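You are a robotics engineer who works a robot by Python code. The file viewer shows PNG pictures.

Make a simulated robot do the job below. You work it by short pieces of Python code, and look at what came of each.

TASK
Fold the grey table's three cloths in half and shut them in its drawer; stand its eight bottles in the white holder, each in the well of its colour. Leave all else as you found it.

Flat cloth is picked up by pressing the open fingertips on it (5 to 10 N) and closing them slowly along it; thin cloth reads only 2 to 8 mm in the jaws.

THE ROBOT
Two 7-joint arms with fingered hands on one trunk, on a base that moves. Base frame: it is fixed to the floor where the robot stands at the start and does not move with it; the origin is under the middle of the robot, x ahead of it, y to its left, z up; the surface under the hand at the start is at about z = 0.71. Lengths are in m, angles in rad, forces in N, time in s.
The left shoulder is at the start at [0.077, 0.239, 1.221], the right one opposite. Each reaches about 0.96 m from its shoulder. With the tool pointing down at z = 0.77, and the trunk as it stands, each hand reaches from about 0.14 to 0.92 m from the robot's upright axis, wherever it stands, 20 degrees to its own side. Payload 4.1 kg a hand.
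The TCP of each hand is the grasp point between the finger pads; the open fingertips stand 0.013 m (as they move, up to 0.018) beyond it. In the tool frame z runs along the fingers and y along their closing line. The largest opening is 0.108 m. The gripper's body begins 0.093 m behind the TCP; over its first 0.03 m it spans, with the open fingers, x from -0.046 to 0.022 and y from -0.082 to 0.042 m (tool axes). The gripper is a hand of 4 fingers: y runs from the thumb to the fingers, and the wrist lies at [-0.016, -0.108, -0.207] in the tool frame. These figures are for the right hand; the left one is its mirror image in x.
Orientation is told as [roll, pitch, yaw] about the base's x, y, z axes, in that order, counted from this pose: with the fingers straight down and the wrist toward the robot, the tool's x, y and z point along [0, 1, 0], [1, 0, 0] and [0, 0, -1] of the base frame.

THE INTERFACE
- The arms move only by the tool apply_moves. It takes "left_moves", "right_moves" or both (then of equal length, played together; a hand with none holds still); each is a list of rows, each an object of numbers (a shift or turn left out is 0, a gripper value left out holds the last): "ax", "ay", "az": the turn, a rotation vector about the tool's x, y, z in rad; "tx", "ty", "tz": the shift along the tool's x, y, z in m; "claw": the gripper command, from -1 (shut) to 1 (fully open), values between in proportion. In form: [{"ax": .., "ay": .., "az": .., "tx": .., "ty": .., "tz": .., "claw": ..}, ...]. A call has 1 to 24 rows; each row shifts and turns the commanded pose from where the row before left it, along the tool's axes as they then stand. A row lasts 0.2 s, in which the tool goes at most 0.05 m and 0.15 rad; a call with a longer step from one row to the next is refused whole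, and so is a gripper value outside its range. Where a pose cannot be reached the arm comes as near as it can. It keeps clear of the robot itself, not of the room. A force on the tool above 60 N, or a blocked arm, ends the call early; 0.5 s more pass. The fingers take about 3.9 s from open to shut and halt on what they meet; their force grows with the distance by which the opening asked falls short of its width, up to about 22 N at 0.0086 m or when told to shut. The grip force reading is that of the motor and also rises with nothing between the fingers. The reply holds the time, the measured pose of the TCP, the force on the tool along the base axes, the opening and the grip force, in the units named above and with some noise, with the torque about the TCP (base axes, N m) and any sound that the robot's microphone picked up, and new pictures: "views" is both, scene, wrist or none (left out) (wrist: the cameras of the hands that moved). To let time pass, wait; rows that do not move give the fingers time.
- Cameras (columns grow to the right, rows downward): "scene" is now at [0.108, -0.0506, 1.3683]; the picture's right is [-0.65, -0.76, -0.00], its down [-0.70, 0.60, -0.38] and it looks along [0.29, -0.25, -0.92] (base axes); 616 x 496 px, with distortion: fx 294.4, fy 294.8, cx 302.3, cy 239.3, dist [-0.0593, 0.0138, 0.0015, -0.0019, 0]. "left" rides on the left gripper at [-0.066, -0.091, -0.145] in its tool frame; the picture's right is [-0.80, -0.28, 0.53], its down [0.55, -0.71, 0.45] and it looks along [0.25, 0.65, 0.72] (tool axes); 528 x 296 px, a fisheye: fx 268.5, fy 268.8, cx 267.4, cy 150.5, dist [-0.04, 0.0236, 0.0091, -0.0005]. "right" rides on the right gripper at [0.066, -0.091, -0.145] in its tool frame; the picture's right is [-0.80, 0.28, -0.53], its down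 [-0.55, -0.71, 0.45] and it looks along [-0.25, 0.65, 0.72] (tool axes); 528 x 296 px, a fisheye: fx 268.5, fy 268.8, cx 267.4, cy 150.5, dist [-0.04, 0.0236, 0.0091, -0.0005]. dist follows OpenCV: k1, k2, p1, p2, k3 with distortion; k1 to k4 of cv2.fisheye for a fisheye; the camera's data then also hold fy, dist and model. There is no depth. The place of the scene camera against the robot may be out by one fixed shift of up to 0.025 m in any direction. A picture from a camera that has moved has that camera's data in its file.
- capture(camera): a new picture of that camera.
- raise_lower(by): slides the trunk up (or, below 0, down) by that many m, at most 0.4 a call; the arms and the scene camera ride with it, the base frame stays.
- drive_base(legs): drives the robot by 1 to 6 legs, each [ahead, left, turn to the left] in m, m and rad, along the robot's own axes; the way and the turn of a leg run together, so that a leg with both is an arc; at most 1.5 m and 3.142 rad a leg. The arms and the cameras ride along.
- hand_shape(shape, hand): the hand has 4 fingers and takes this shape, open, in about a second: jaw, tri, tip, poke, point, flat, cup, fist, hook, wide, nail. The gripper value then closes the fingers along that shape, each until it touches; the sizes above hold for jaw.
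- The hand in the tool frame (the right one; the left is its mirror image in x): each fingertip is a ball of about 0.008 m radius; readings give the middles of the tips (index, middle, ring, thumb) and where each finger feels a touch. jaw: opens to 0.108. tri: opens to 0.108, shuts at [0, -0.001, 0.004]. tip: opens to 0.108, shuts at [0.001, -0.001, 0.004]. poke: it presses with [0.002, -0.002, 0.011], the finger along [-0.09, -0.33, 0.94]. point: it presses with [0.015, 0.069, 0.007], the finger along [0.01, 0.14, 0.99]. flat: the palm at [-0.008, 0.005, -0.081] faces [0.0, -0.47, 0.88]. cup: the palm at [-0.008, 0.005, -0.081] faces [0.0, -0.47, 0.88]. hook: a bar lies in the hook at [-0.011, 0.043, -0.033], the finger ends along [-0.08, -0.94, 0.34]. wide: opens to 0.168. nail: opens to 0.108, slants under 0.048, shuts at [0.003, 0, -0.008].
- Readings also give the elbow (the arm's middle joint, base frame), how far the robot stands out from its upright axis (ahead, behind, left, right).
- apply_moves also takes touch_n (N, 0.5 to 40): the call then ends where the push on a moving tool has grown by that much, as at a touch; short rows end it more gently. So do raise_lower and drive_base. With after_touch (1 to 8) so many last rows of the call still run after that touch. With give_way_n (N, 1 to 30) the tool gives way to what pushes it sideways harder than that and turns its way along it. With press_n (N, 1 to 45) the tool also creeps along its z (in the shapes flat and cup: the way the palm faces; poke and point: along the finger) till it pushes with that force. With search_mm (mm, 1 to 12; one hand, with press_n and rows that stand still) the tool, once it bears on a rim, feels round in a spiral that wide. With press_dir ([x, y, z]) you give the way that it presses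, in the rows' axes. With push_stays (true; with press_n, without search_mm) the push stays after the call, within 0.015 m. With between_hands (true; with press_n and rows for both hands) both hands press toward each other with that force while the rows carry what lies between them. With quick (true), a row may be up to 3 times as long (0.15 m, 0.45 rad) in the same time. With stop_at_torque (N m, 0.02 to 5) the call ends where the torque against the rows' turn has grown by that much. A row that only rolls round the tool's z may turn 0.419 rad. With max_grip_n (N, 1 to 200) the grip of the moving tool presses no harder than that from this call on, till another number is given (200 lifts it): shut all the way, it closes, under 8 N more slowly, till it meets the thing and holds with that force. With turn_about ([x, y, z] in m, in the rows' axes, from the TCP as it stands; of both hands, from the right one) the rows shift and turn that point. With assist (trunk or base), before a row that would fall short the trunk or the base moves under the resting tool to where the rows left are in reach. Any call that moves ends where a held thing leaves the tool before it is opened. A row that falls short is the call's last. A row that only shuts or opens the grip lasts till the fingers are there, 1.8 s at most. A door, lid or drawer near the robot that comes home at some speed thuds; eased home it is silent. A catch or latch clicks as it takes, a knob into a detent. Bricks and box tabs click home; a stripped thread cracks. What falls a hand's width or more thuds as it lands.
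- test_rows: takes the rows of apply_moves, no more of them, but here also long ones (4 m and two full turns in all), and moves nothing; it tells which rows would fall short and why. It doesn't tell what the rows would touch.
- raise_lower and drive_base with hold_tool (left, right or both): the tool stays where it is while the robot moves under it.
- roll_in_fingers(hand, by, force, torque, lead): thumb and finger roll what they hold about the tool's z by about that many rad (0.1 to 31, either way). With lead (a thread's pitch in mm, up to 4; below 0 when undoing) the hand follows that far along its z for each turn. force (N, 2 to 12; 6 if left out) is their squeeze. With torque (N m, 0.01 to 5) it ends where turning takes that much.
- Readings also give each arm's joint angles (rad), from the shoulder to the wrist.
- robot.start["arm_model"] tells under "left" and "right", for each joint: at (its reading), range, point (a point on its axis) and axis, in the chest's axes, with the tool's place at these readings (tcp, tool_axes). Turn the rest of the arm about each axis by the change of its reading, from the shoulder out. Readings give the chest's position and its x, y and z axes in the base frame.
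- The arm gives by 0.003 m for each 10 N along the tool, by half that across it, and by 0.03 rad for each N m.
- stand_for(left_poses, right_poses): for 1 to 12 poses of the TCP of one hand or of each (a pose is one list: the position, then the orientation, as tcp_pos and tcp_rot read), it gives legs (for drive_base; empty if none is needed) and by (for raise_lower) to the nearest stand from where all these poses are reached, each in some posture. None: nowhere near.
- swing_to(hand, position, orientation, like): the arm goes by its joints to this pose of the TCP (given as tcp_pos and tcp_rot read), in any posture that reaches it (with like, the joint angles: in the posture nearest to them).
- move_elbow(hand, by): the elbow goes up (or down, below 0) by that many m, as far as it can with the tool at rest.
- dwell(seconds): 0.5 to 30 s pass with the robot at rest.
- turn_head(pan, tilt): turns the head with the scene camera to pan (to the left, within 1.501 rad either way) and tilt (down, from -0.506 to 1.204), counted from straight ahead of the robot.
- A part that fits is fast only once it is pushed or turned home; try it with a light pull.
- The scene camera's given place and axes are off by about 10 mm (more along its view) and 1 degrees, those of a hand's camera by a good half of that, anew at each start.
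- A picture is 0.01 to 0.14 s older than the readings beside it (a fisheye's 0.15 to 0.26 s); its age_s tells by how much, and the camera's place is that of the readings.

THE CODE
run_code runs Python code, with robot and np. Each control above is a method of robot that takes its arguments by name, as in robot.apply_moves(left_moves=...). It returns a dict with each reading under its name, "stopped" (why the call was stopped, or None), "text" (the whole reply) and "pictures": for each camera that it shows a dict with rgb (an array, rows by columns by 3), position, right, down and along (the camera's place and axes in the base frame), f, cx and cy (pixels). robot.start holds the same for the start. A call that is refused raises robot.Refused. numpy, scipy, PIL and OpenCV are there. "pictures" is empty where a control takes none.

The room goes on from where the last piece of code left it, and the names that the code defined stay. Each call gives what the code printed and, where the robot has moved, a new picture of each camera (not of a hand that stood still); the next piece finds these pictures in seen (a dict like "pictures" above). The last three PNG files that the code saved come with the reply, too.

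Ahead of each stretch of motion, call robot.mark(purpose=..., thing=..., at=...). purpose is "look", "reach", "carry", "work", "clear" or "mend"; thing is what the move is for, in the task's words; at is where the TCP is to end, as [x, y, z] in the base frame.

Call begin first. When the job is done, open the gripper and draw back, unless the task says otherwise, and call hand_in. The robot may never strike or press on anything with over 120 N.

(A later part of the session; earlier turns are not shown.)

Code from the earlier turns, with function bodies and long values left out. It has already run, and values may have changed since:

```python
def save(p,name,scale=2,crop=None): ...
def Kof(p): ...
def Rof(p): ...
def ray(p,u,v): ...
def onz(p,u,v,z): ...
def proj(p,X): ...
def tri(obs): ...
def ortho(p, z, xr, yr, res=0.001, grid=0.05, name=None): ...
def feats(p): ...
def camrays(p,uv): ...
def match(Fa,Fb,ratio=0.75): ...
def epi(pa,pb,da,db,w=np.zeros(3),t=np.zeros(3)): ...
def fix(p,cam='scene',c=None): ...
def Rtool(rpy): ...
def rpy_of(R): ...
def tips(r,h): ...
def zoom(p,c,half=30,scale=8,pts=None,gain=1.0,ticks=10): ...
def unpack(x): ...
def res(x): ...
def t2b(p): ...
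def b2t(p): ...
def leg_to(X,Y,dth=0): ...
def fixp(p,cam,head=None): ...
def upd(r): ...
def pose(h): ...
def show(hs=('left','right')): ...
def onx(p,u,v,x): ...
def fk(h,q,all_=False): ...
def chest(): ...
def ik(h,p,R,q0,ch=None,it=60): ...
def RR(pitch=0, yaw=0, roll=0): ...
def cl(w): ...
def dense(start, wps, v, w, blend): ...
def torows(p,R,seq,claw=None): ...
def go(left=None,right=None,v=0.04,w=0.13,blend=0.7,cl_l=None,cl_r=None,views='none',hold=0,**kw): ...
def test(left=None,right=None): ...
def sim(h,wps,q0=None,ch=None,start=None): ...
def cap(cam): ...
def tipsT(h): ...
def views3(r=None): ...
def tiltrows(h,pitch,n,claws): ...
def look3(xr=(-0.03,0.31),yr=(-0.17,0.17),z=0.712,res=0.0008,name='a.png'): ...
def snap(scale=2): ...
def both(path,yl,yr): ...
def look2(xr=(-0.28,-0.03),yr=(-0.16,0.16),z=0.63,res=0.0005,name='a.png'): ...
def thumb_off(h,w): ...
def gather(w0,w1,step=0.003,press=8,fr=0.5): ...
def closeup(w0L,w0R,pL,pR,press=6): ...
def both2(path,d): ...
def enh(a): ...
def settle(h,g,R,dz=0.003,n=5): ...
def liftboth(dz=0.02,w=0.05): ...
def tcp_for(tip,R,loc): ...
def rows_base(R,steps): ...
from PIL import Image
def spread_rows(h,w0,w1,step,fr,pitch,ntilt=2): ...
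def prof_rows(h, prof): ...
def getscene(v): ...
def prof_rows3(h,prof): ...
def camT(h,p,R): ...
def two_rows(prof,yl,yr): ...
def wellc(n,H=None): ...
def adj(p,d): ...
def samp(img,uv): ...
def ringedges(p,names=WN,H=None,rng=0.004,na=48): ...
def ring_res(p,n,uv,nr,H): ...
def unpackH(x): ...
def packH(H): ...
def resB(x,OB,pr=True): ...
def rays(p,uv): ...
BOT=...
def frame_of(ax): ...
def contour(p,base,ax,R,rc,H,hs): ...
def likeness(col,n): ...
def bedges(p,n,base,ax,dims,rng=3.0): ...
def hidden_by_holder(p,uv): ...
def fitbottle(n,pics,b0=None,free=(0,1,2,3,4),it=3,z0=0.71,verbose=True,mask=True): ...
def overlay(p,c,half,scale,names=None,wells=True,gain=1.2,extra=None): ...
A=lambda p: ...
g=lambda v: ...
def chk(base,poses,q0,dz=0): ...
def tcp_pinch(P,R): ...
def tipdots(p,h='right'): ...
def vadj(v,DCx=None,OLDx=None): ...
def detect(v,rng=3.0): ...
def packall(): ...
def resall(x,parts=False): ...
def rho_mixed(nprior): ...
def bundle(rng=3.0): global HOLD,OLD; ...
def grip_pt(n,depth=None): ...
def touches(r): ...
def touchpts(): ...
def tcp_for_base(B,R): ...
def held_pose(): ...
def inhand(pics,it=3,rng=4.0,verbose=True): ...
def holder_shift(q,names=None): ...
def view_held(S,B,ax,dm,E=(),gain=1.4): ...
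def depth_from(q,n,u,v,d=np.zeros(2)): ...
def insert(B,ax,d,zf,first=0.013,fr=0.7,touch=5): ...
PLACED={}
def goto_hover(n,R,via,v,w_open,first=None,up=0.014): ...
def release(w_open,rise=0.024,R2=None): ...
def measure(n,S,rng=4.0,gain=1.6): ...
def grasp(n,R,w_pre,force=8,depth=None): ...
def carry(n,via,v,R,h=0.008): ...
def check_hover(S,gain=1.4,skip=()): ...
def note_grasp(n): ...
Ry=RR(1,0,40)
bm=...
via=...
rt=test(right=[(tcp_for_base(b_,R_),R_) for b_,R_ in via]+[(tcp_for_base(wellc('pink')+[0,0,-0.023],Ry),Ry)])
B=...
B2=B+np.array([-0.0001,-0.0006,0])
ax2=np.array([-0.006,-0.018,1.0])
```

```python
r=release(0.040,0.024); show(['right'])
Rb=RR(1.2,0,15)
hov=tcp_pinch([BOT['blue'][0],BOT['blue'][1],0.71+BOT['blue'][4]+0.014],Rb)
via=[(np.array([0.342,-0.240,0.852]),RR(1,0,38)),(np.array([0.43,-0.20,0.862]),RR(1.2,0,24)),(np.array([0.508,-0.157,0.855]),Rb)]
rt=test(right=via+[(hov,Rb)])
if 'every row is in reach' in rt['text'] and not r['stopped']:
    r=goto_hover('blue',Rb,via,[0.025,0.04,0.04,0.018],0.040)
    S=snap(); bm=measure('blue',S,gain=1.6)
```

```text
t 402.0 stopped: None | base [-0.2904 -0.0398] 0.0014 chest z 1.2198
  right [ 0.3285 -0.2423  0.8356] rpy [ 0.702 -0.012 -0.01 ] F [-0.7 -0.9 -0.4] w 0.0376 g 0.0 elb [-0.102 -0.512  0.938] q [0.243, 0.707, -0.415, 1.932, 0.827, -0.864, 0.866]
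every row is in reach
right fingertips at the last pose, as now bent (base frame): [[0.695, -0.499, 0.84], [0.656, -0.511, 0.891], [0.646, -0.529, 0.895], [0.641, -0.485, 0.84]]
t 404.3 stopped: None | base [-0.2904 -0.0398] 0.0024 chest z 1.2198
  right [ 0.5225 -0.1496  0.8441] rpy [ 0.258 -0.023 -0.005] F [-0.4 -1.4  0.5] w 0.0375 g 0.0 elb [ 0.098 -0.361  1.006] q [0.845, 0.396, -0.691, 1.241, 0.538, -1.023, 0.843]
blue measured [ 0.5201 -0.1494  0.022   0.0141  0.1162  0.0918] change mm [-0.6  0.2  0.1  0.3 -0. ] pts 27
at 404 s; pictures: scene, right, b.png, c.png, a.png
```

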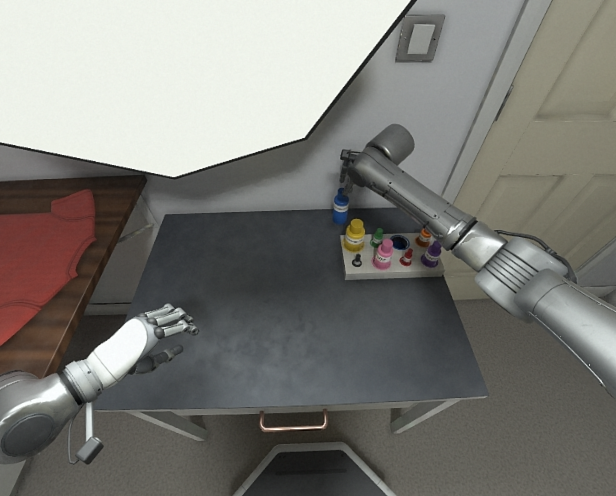

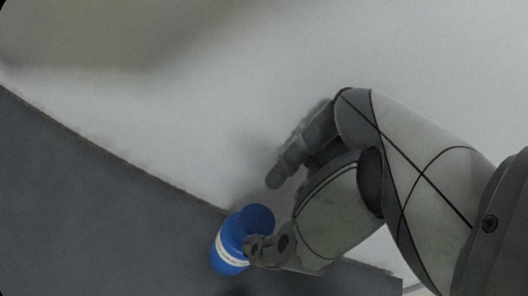

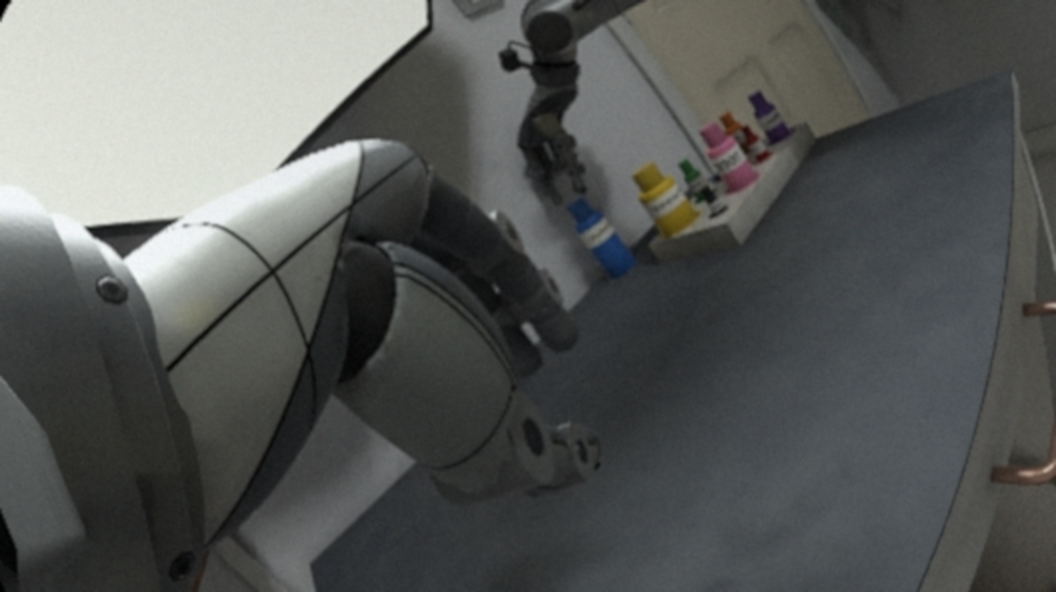

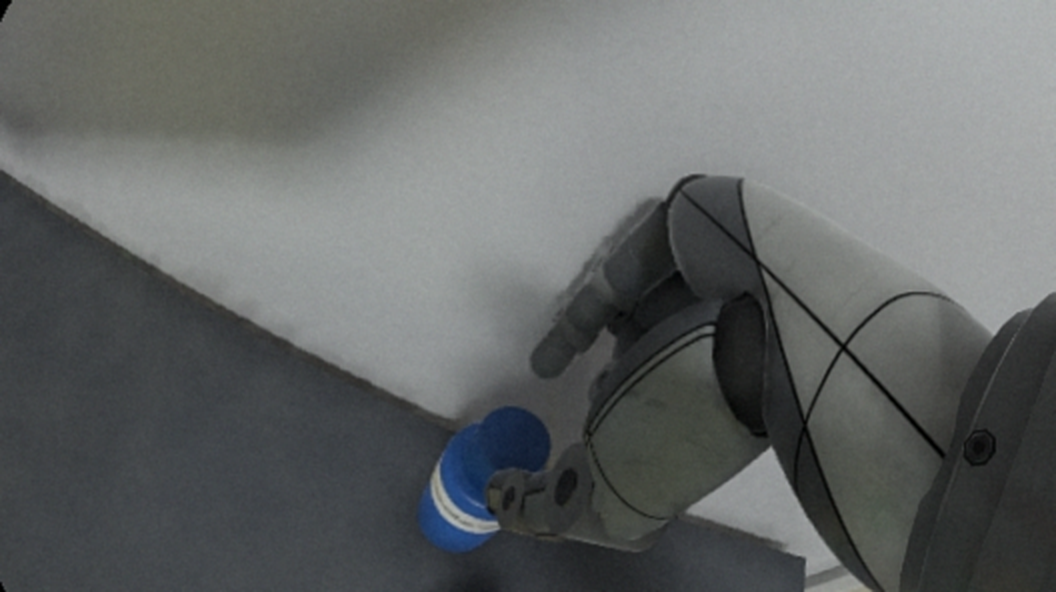

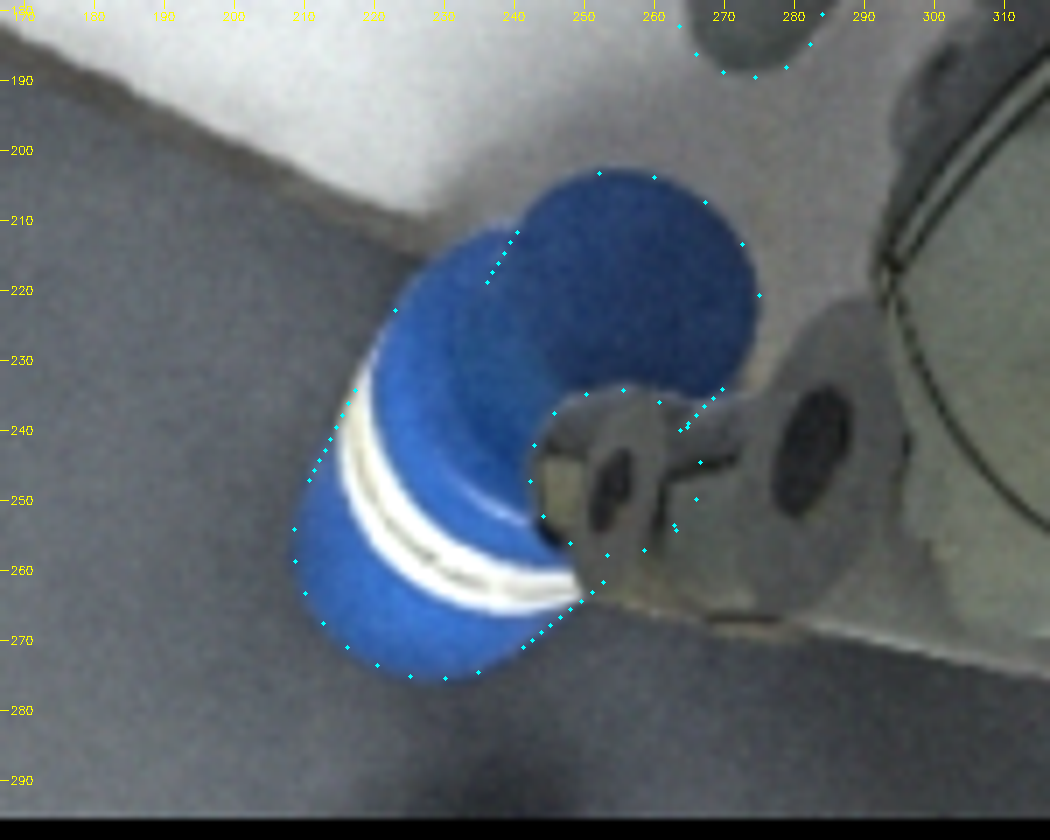

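```python
BOT['blue']=bm
PC=np.array([-0.0005,-0.0005,0.0035])
r=grasp('blue',Rb,0.036,14)
```

```text
err [ 0.0004 -0.0005  0.0005] F [-0.4 -0.4  0.1]
t 406.8 stopped: None | base [-0.2904 -0.0398] 0.0014 chest z 1.2198
  right [ 0.5208 -0.1502  0.8188] rpy [ 0.265 -0.021 -0.005] F [ 0.1 -1.   0.2] w 0.0219 g 14.2 elb [ 0.092 -0.357  0.997] q [0.822, 0.379, -0.696, 1.197, 0.527, -0.969, 0.833]
  > right_touch: [[0.0005, 0.0115, 0.0042], -, -, [0.0, -0.0159, 0.0029]]
grip point [ 0.5186 -0.149   0.8154] offset from axis [-0.0015  0.0004]
at 407 s; pictures: scene, right
```

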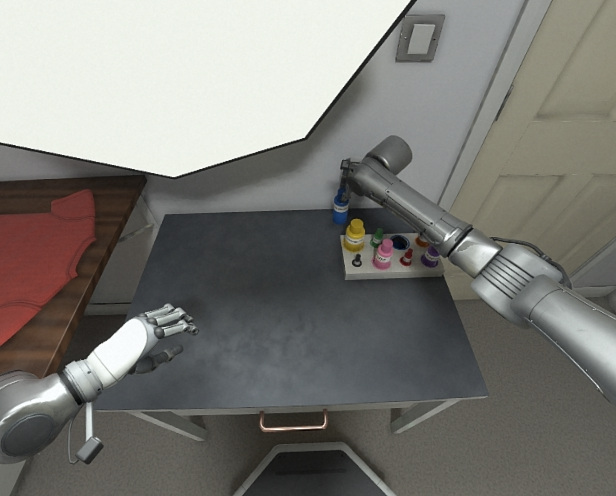

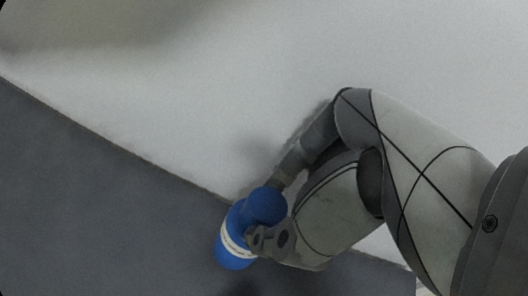

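```python
via=[((0.518,-0.151,0.727),Rb),((0.492,-0.225,0.754),Rb),((0.462,-0.296,0.759),Rb),((0.408,-0.3043,0.757),Rb)]
rt=test(right=[(tcp_for_base(b_,R_),R_) for b_,R_ in via]+[(tcp_for_base(wellc('blue')+[0,0,-0.023],Rb),Rb)])
if 'every row is in reach' in rt['text']:
    r=carry('blue',via,[0.016,0.032,0.035,0.028,0.013],Rb)
    S=snap(); B,ax,d=check_hover(S,skip=('red','black','green','orange','purple','yellow','pink'))
```

```text
every row is in reach
right fingertips at the last pose, as now bent (base frame): [[0.518, -0.606, 0.822], [0.491, -0.624, 0.879], [0.48, -0.641, 0.882], [0.481, -0.596, 0.822]]
t 409.9 stopped: None | base [-0.2904 -0.0398] 0.0014 chest z 1.2197
  right [ 0.3962 -0.3041  0.8563] rpy [ 0.264 -0.021 -0.006] F [-0.1 -0.8 -0.5] w 0.0218 g 13.6 elb [-0.023 -0.515  0.985] q [0.483, 0.763, -0.527, 1.805, 0.644, -1.117, 0.829]
  > right_touch: [[0.0013, 0.0116, 0.0032], -, -, [-0.0005, -0.0164, 0.0028]]
in hand: base [ 0.3968 -0.302   0.7475] shift [ 1.3  1.5  1.  -0.2  1. ] tilt deg [-0.9 -0.6] pts [23] med 0.41
holder shift right [-0.1 -0.6] {'blue': 29}
to well [-0.0008 -0.003 ]
at 410 s; pictures: scene, right, b.png, c.png, a.png
```

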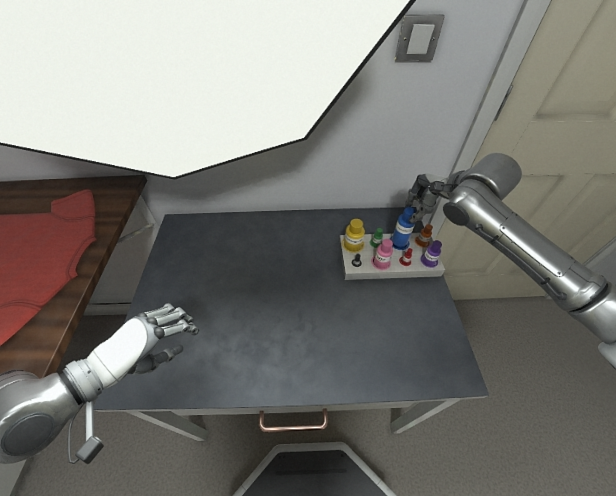

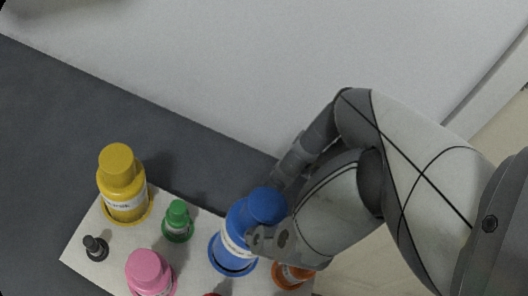

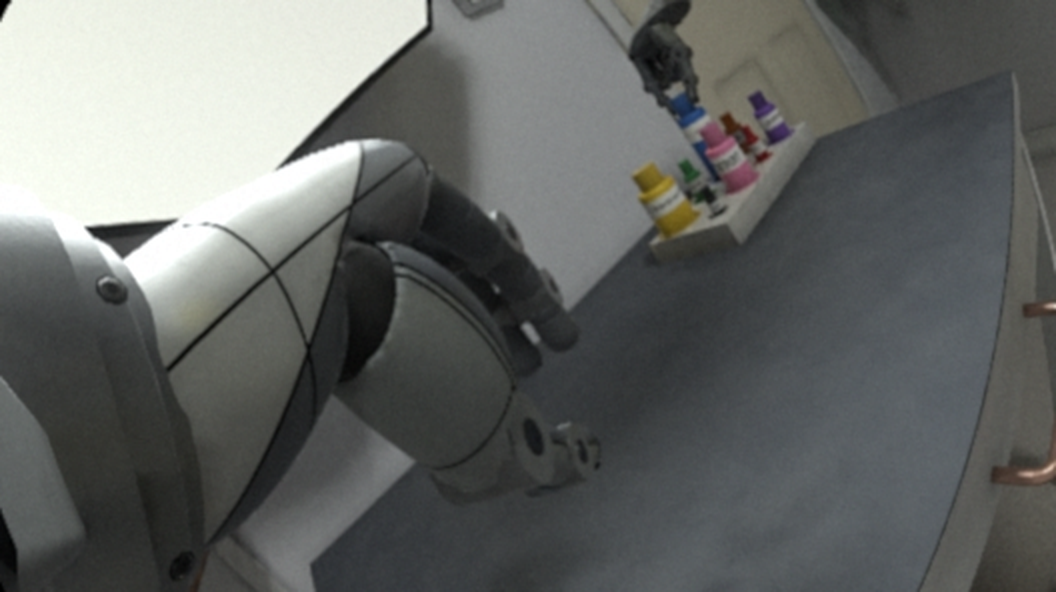

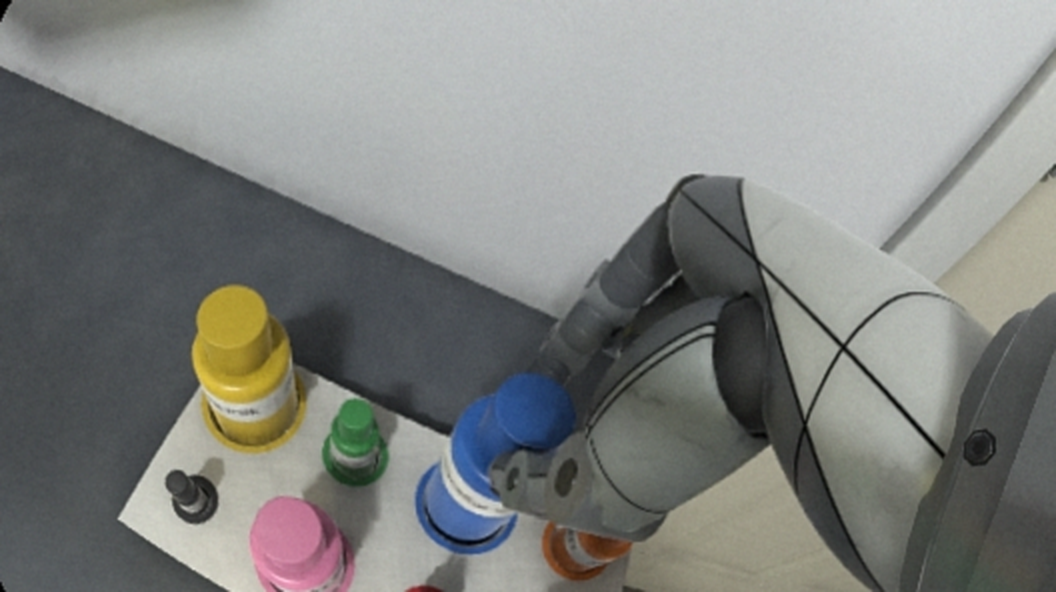

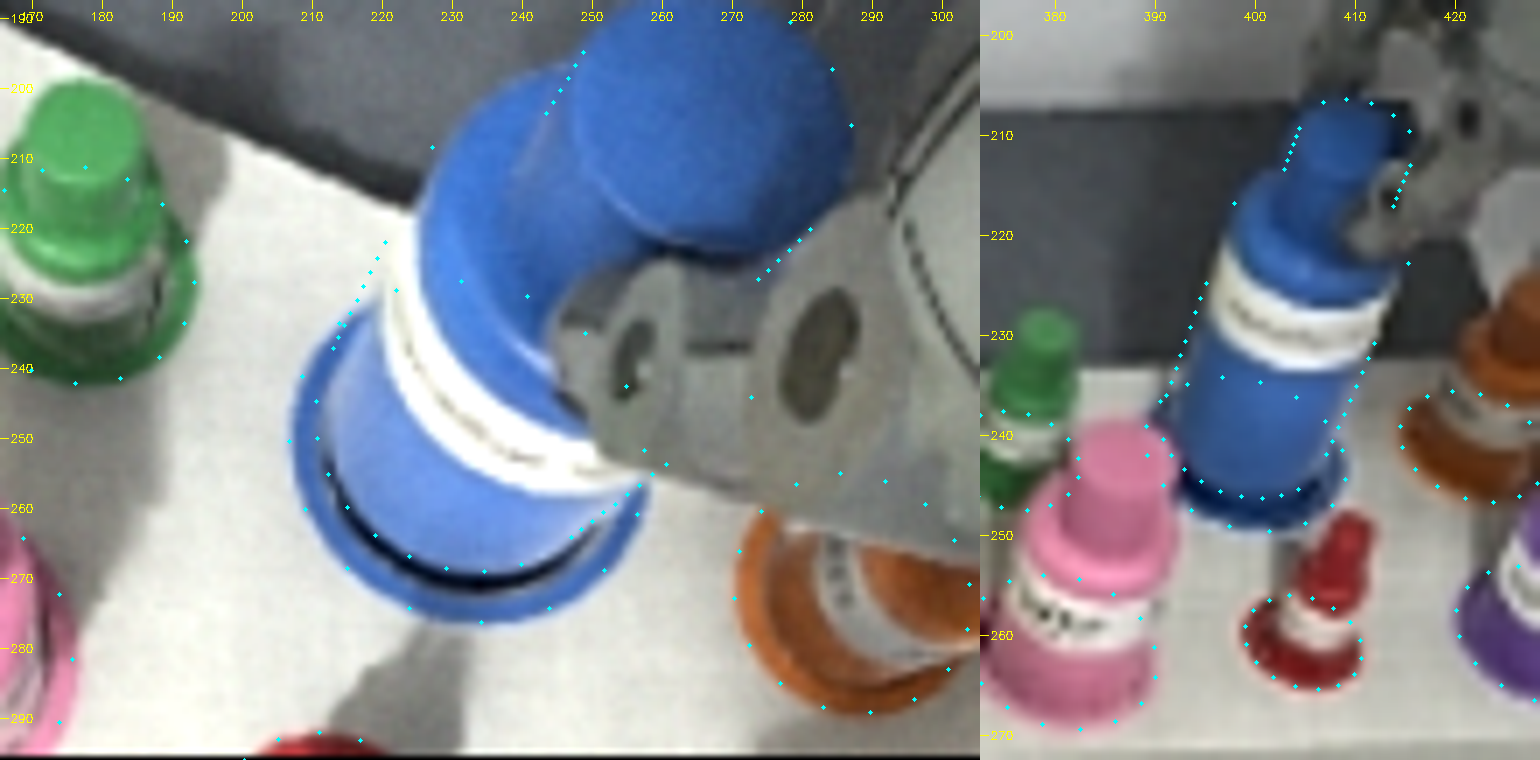

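```python
q=A(S['right']); B0_,T0_=held_pose(); dm=BOT['blue'][2:6]
ims=[]
for sh in ([0.0002,0.0004],):
    Bm=B0_+[sh[0],sh[1],0]; T=T0_+[0.0006,0,0]; axm=(T-Bm)/np.linalg.norm(T-Bm)
    ex=list(contour(q,Bm,axm,*dm)[0])
    im=overlay(q,np.array([238,243]),(42,38),13,names=[],extra=ex,gain=1.3); ims.append(im)
    print(Bm,axm, wellc('blue')[:2]+d-Bm[:2])
Image.fromarray(np.hstack(ims)).save('a.png')
```

```text
[ 0.3957 -0.303   0.7475] [-0.01    0.0011  0.9999] [ 0.0003 -0.002 ]
at 410 s; pictures: a.png
```

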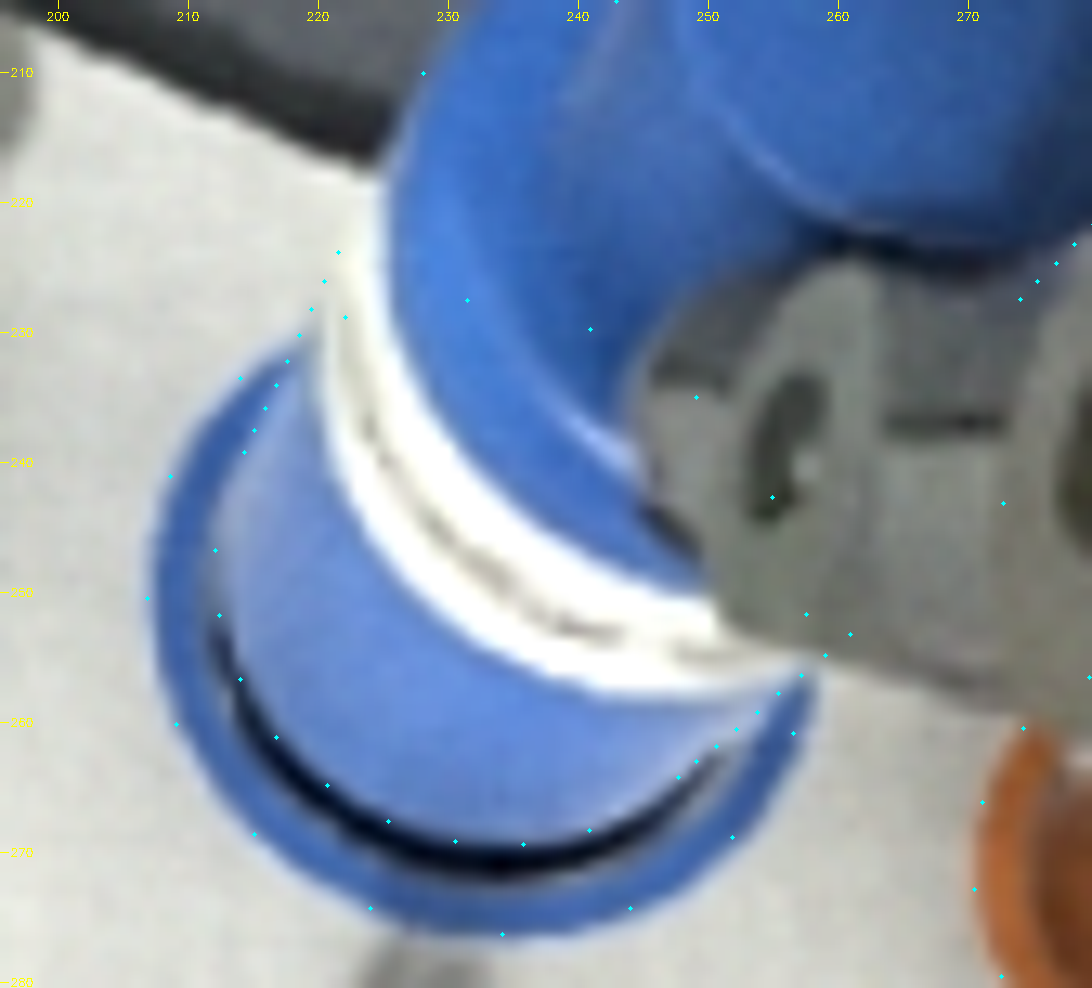

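```python
r=insert(Bm+np.array([0.0002,-0.0001,0]),axm,np.array([-0.0001,-0.0004]),0.717,fr=0.6)
```

```text
t 412.4 stopped: stopped in row 10 (right hand): the force on the tool changed by as much as was asked; the commanded pose now lies on the row's line, as far along as the tool got | base [-0.2904 -0.0398] 0.0014 chest z 1.2201
  right [ 0.3964 -0.3058  0.8264] rpy [ 0.264 -0.021 -0.006] F [-0.4 -0.2  0.9] w 0.0212 g 14.2 elb [-0.03  -0.511  0.977] q [0.463, 0.745, -0.553, 1.752, 0.618, -1.049, 0.817]
  > right_touch: [[0.0018, 0.0128, 0.005], -, -, [0.001, -0.015, 0.003]]
  > stopped in row 10 (right hand): the force on the tool changed by as much as was asked; the commanded pose now lies on the row's line, as far along as the tool got
foot z 0.7176
at 412 s; pictures: scene, right
```

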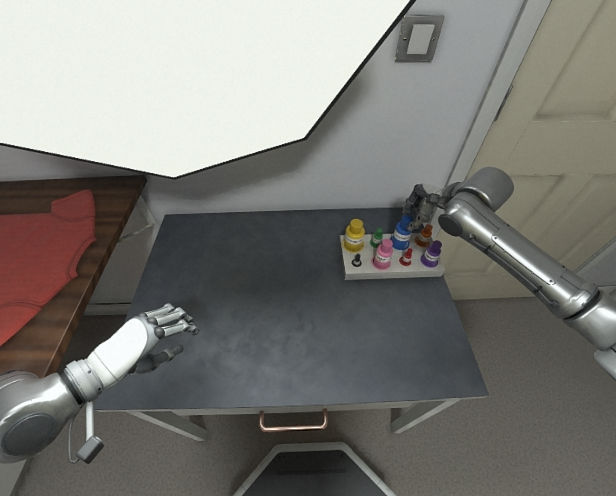

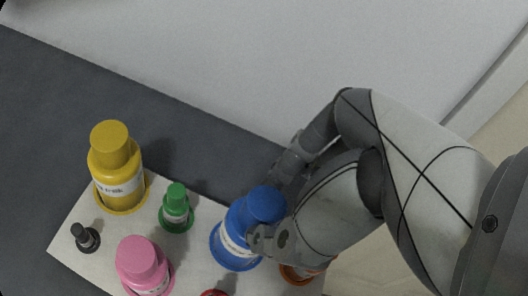

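```python
r=release(0.042,0.026); show(['right'])
Rf=RR(15,5,8)
wp=[(np.array([0.385,-0.305,0.885]),Rb),(np.array([0.30,-0.30,0.90]),RR(6,2,12)),(np.array([0.16,-0.28,0.89]),Rf)]
rt=test(right=wp)
if 'every row is in reach' in rt['text'] and not r['stopped']:
    robot.mark(purpose='clear',thing='white holder',at=list(t2b(wp[-1][0])))
    pl,Rl=pose('left')
    r=go(left=[(pl,Rl)]*3,right=wp,v=[0.025,0.035,0.03],cl_l=1.0,cl_r=1.0,hold=2)
    show(['left','right'])
S=snap()
```

```text
t 415.1 stopped: None | base [-0.2904 -0.0398] 0.0014 chest z 1.2201
  right [ 0.3971 -0.3059  0.8519] rpy [ 0.263 -0.021 -0.008] F [ 0.6  0.1 -1.3] w 0.0421 g 0.2 elb [-0.024 -0.516  0.986] q [0.483, 0.768, -0.538, 1.792, 0.646, -1.098, 0.831]
every row is in reach
right fingertips at the last pose, as now bent (base frame): [[0.312, -0.516, 0.893], [0.263, -0.522, 0.937], [0.254, -0.538, 0.942], [0.256, -0.504, 0.88]]
t 419.1 stopped: None | base [-0.2904 -0.0398] 0.0024 chest z 1.2197
  left [0.0932 0.2004 0.844 ] rpy [-0.005 -0.607 -0.691] F [-0.2 -0.3 -2.2] w 0.1047 g 0.0 elb [-0.218  0.574  1.132] q [-0.08, 1.401, -0.812, 2.129, -1.847, -0.305, 2.758]
  right [ 0.1597 -0.2804  0.8906] rpy [ 0.143 -0.258  0.051] F [ 0.4 -1.  -0.6] w 0.1015 g 0.0 elb [-0.126 -0.638  1.12 ] q [0.349, 1.337, -1.197, 2.513, -0.239, -1.07, 1.714]
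at 420 s; pictures: scene, right, left, b.png, c.png
```

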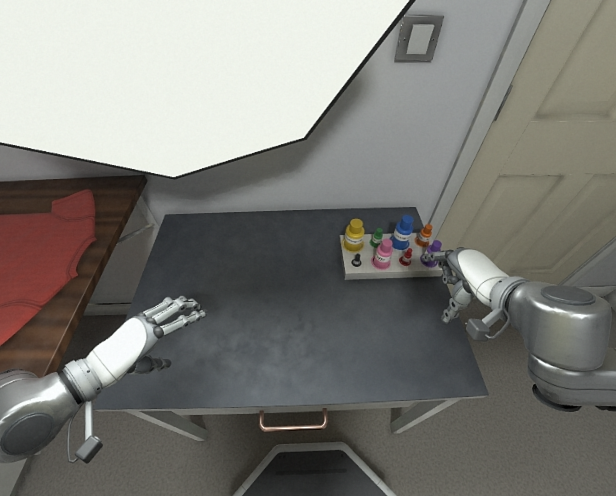

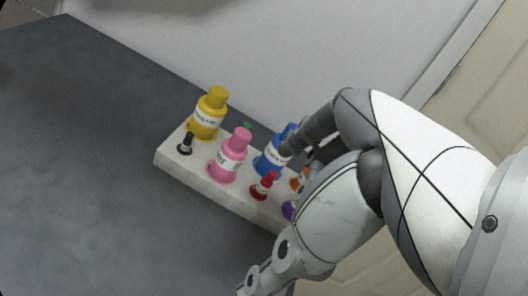

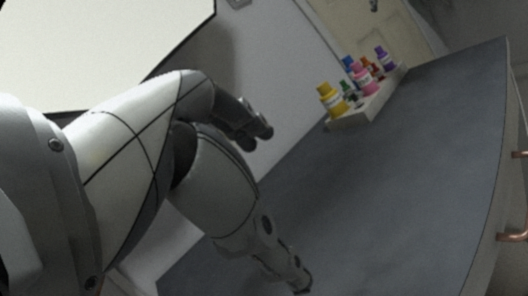

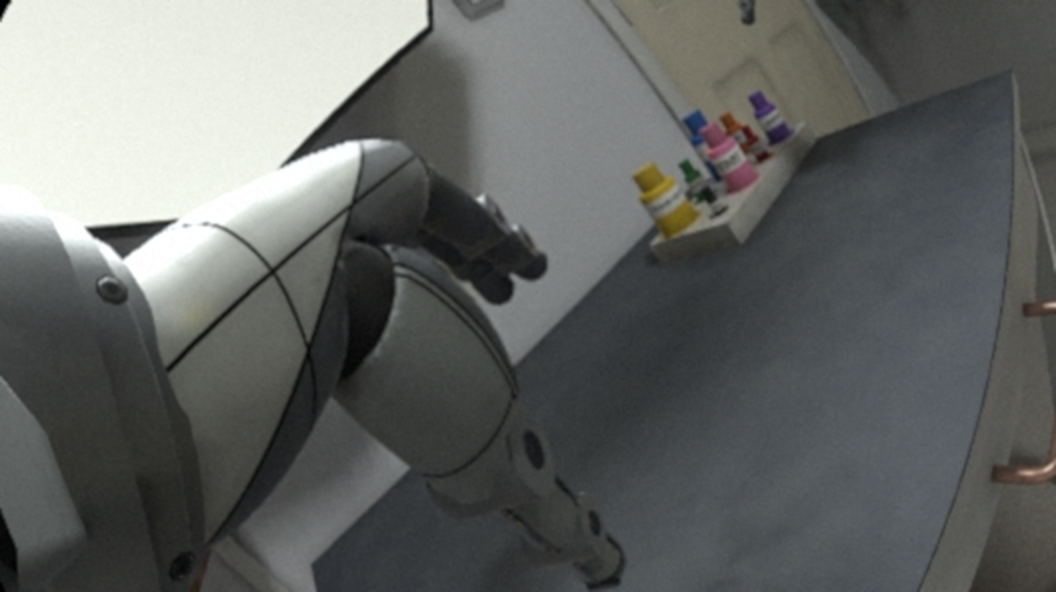

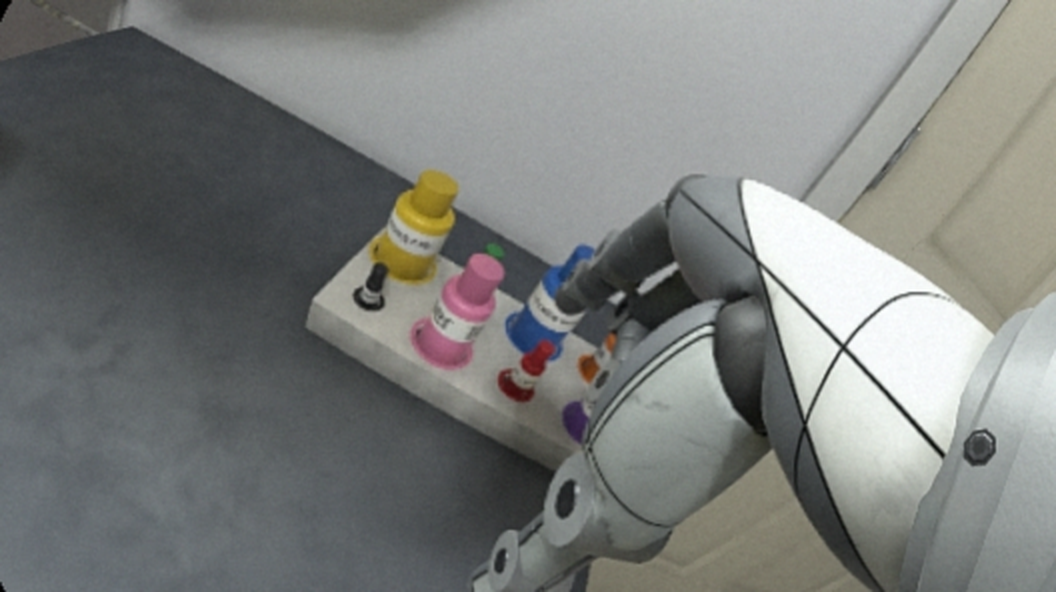

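```python
outs=[]
for k,half,sc in (('scene',(62,40),9),('right',(85,65),6)):
    q=A(S[k]); ex=[]
    for n_ in BOT:
        W=wellc(n_); ex+=list(contour(q,np.array([W[0],W[1],0.7175]),[0,0,1],*BOT[n_][2:6])[0][::2])
    c=proj(q,[0.363,-0.265,0.765])[0]
    Image.fromarray(overlay(q,c,half,sc,names=[],extra=ex,gain=1.3)).save('a.png' if k=='scene' else 'b.png')
q=A(S['scene'])
im=Image.fromarray(q['rgb'] if q['rgb'].dtype==np.uint8 else q['rgb'].astype(np.uint8)).crop((180,370,420,460)).resize((1200,450),Image.BICUBIC); im.save('c.png')
print('handle bar',onz(q,np.array([[293,430.]]),0.66))
print({k:np.round(v,4) for k,v in PLACED.items()})
print(tipsT('left'),tipsT('right'))
```

```text
Traceback (most recent call last):
  File "code172", line 10, in <module>
    print('handle bar',onz(q,np.array([[293,430.]]),0.66))
                       ~~~^^^^^^^^^^^^^^^^^^^^^^^^^^^^^^^
TypeError: onz() missing 1 required positional argument: 'z'
at 420 s; pictures: a.png, b.png, c.png
```

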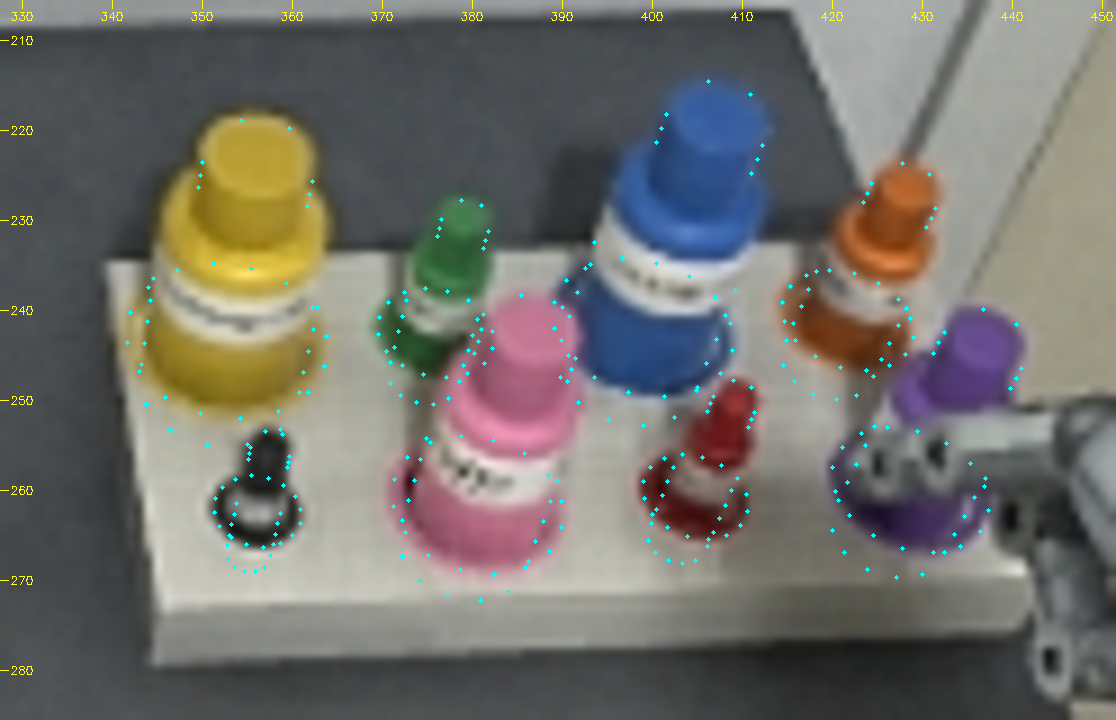

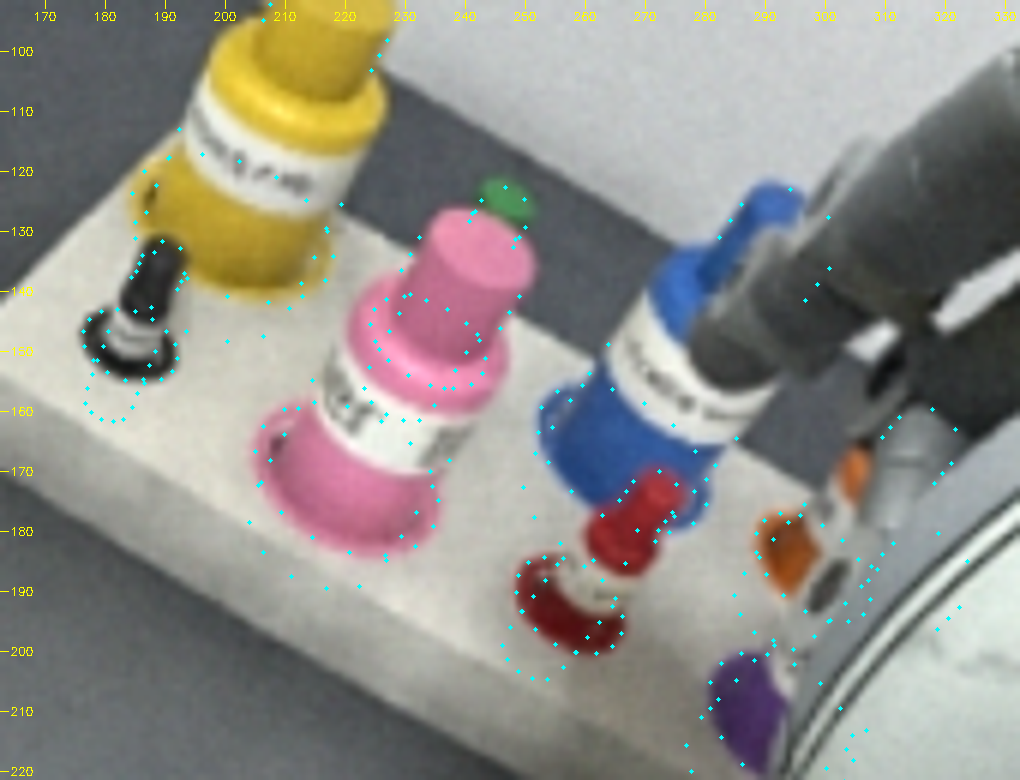

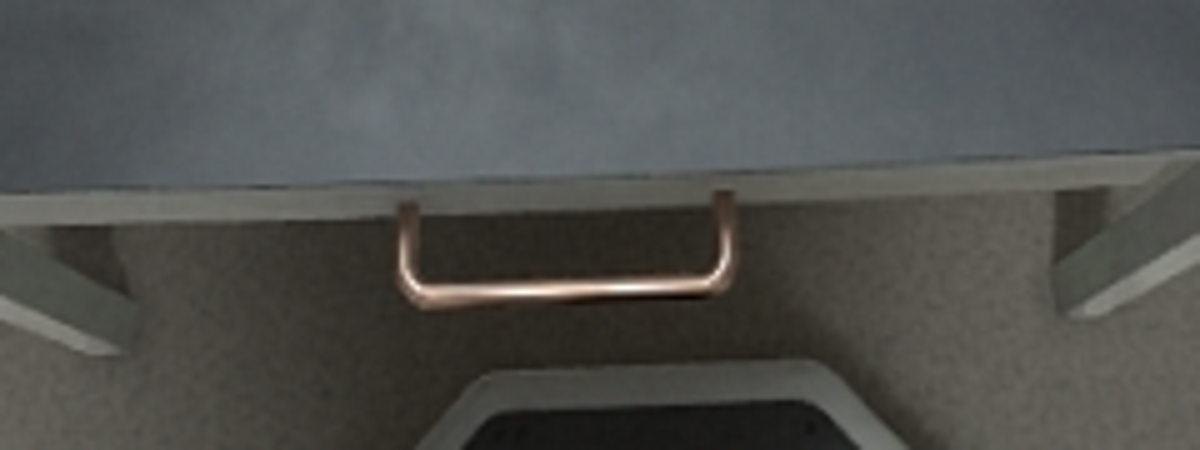

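Request:
hand_in()

```text
Handed in.
```

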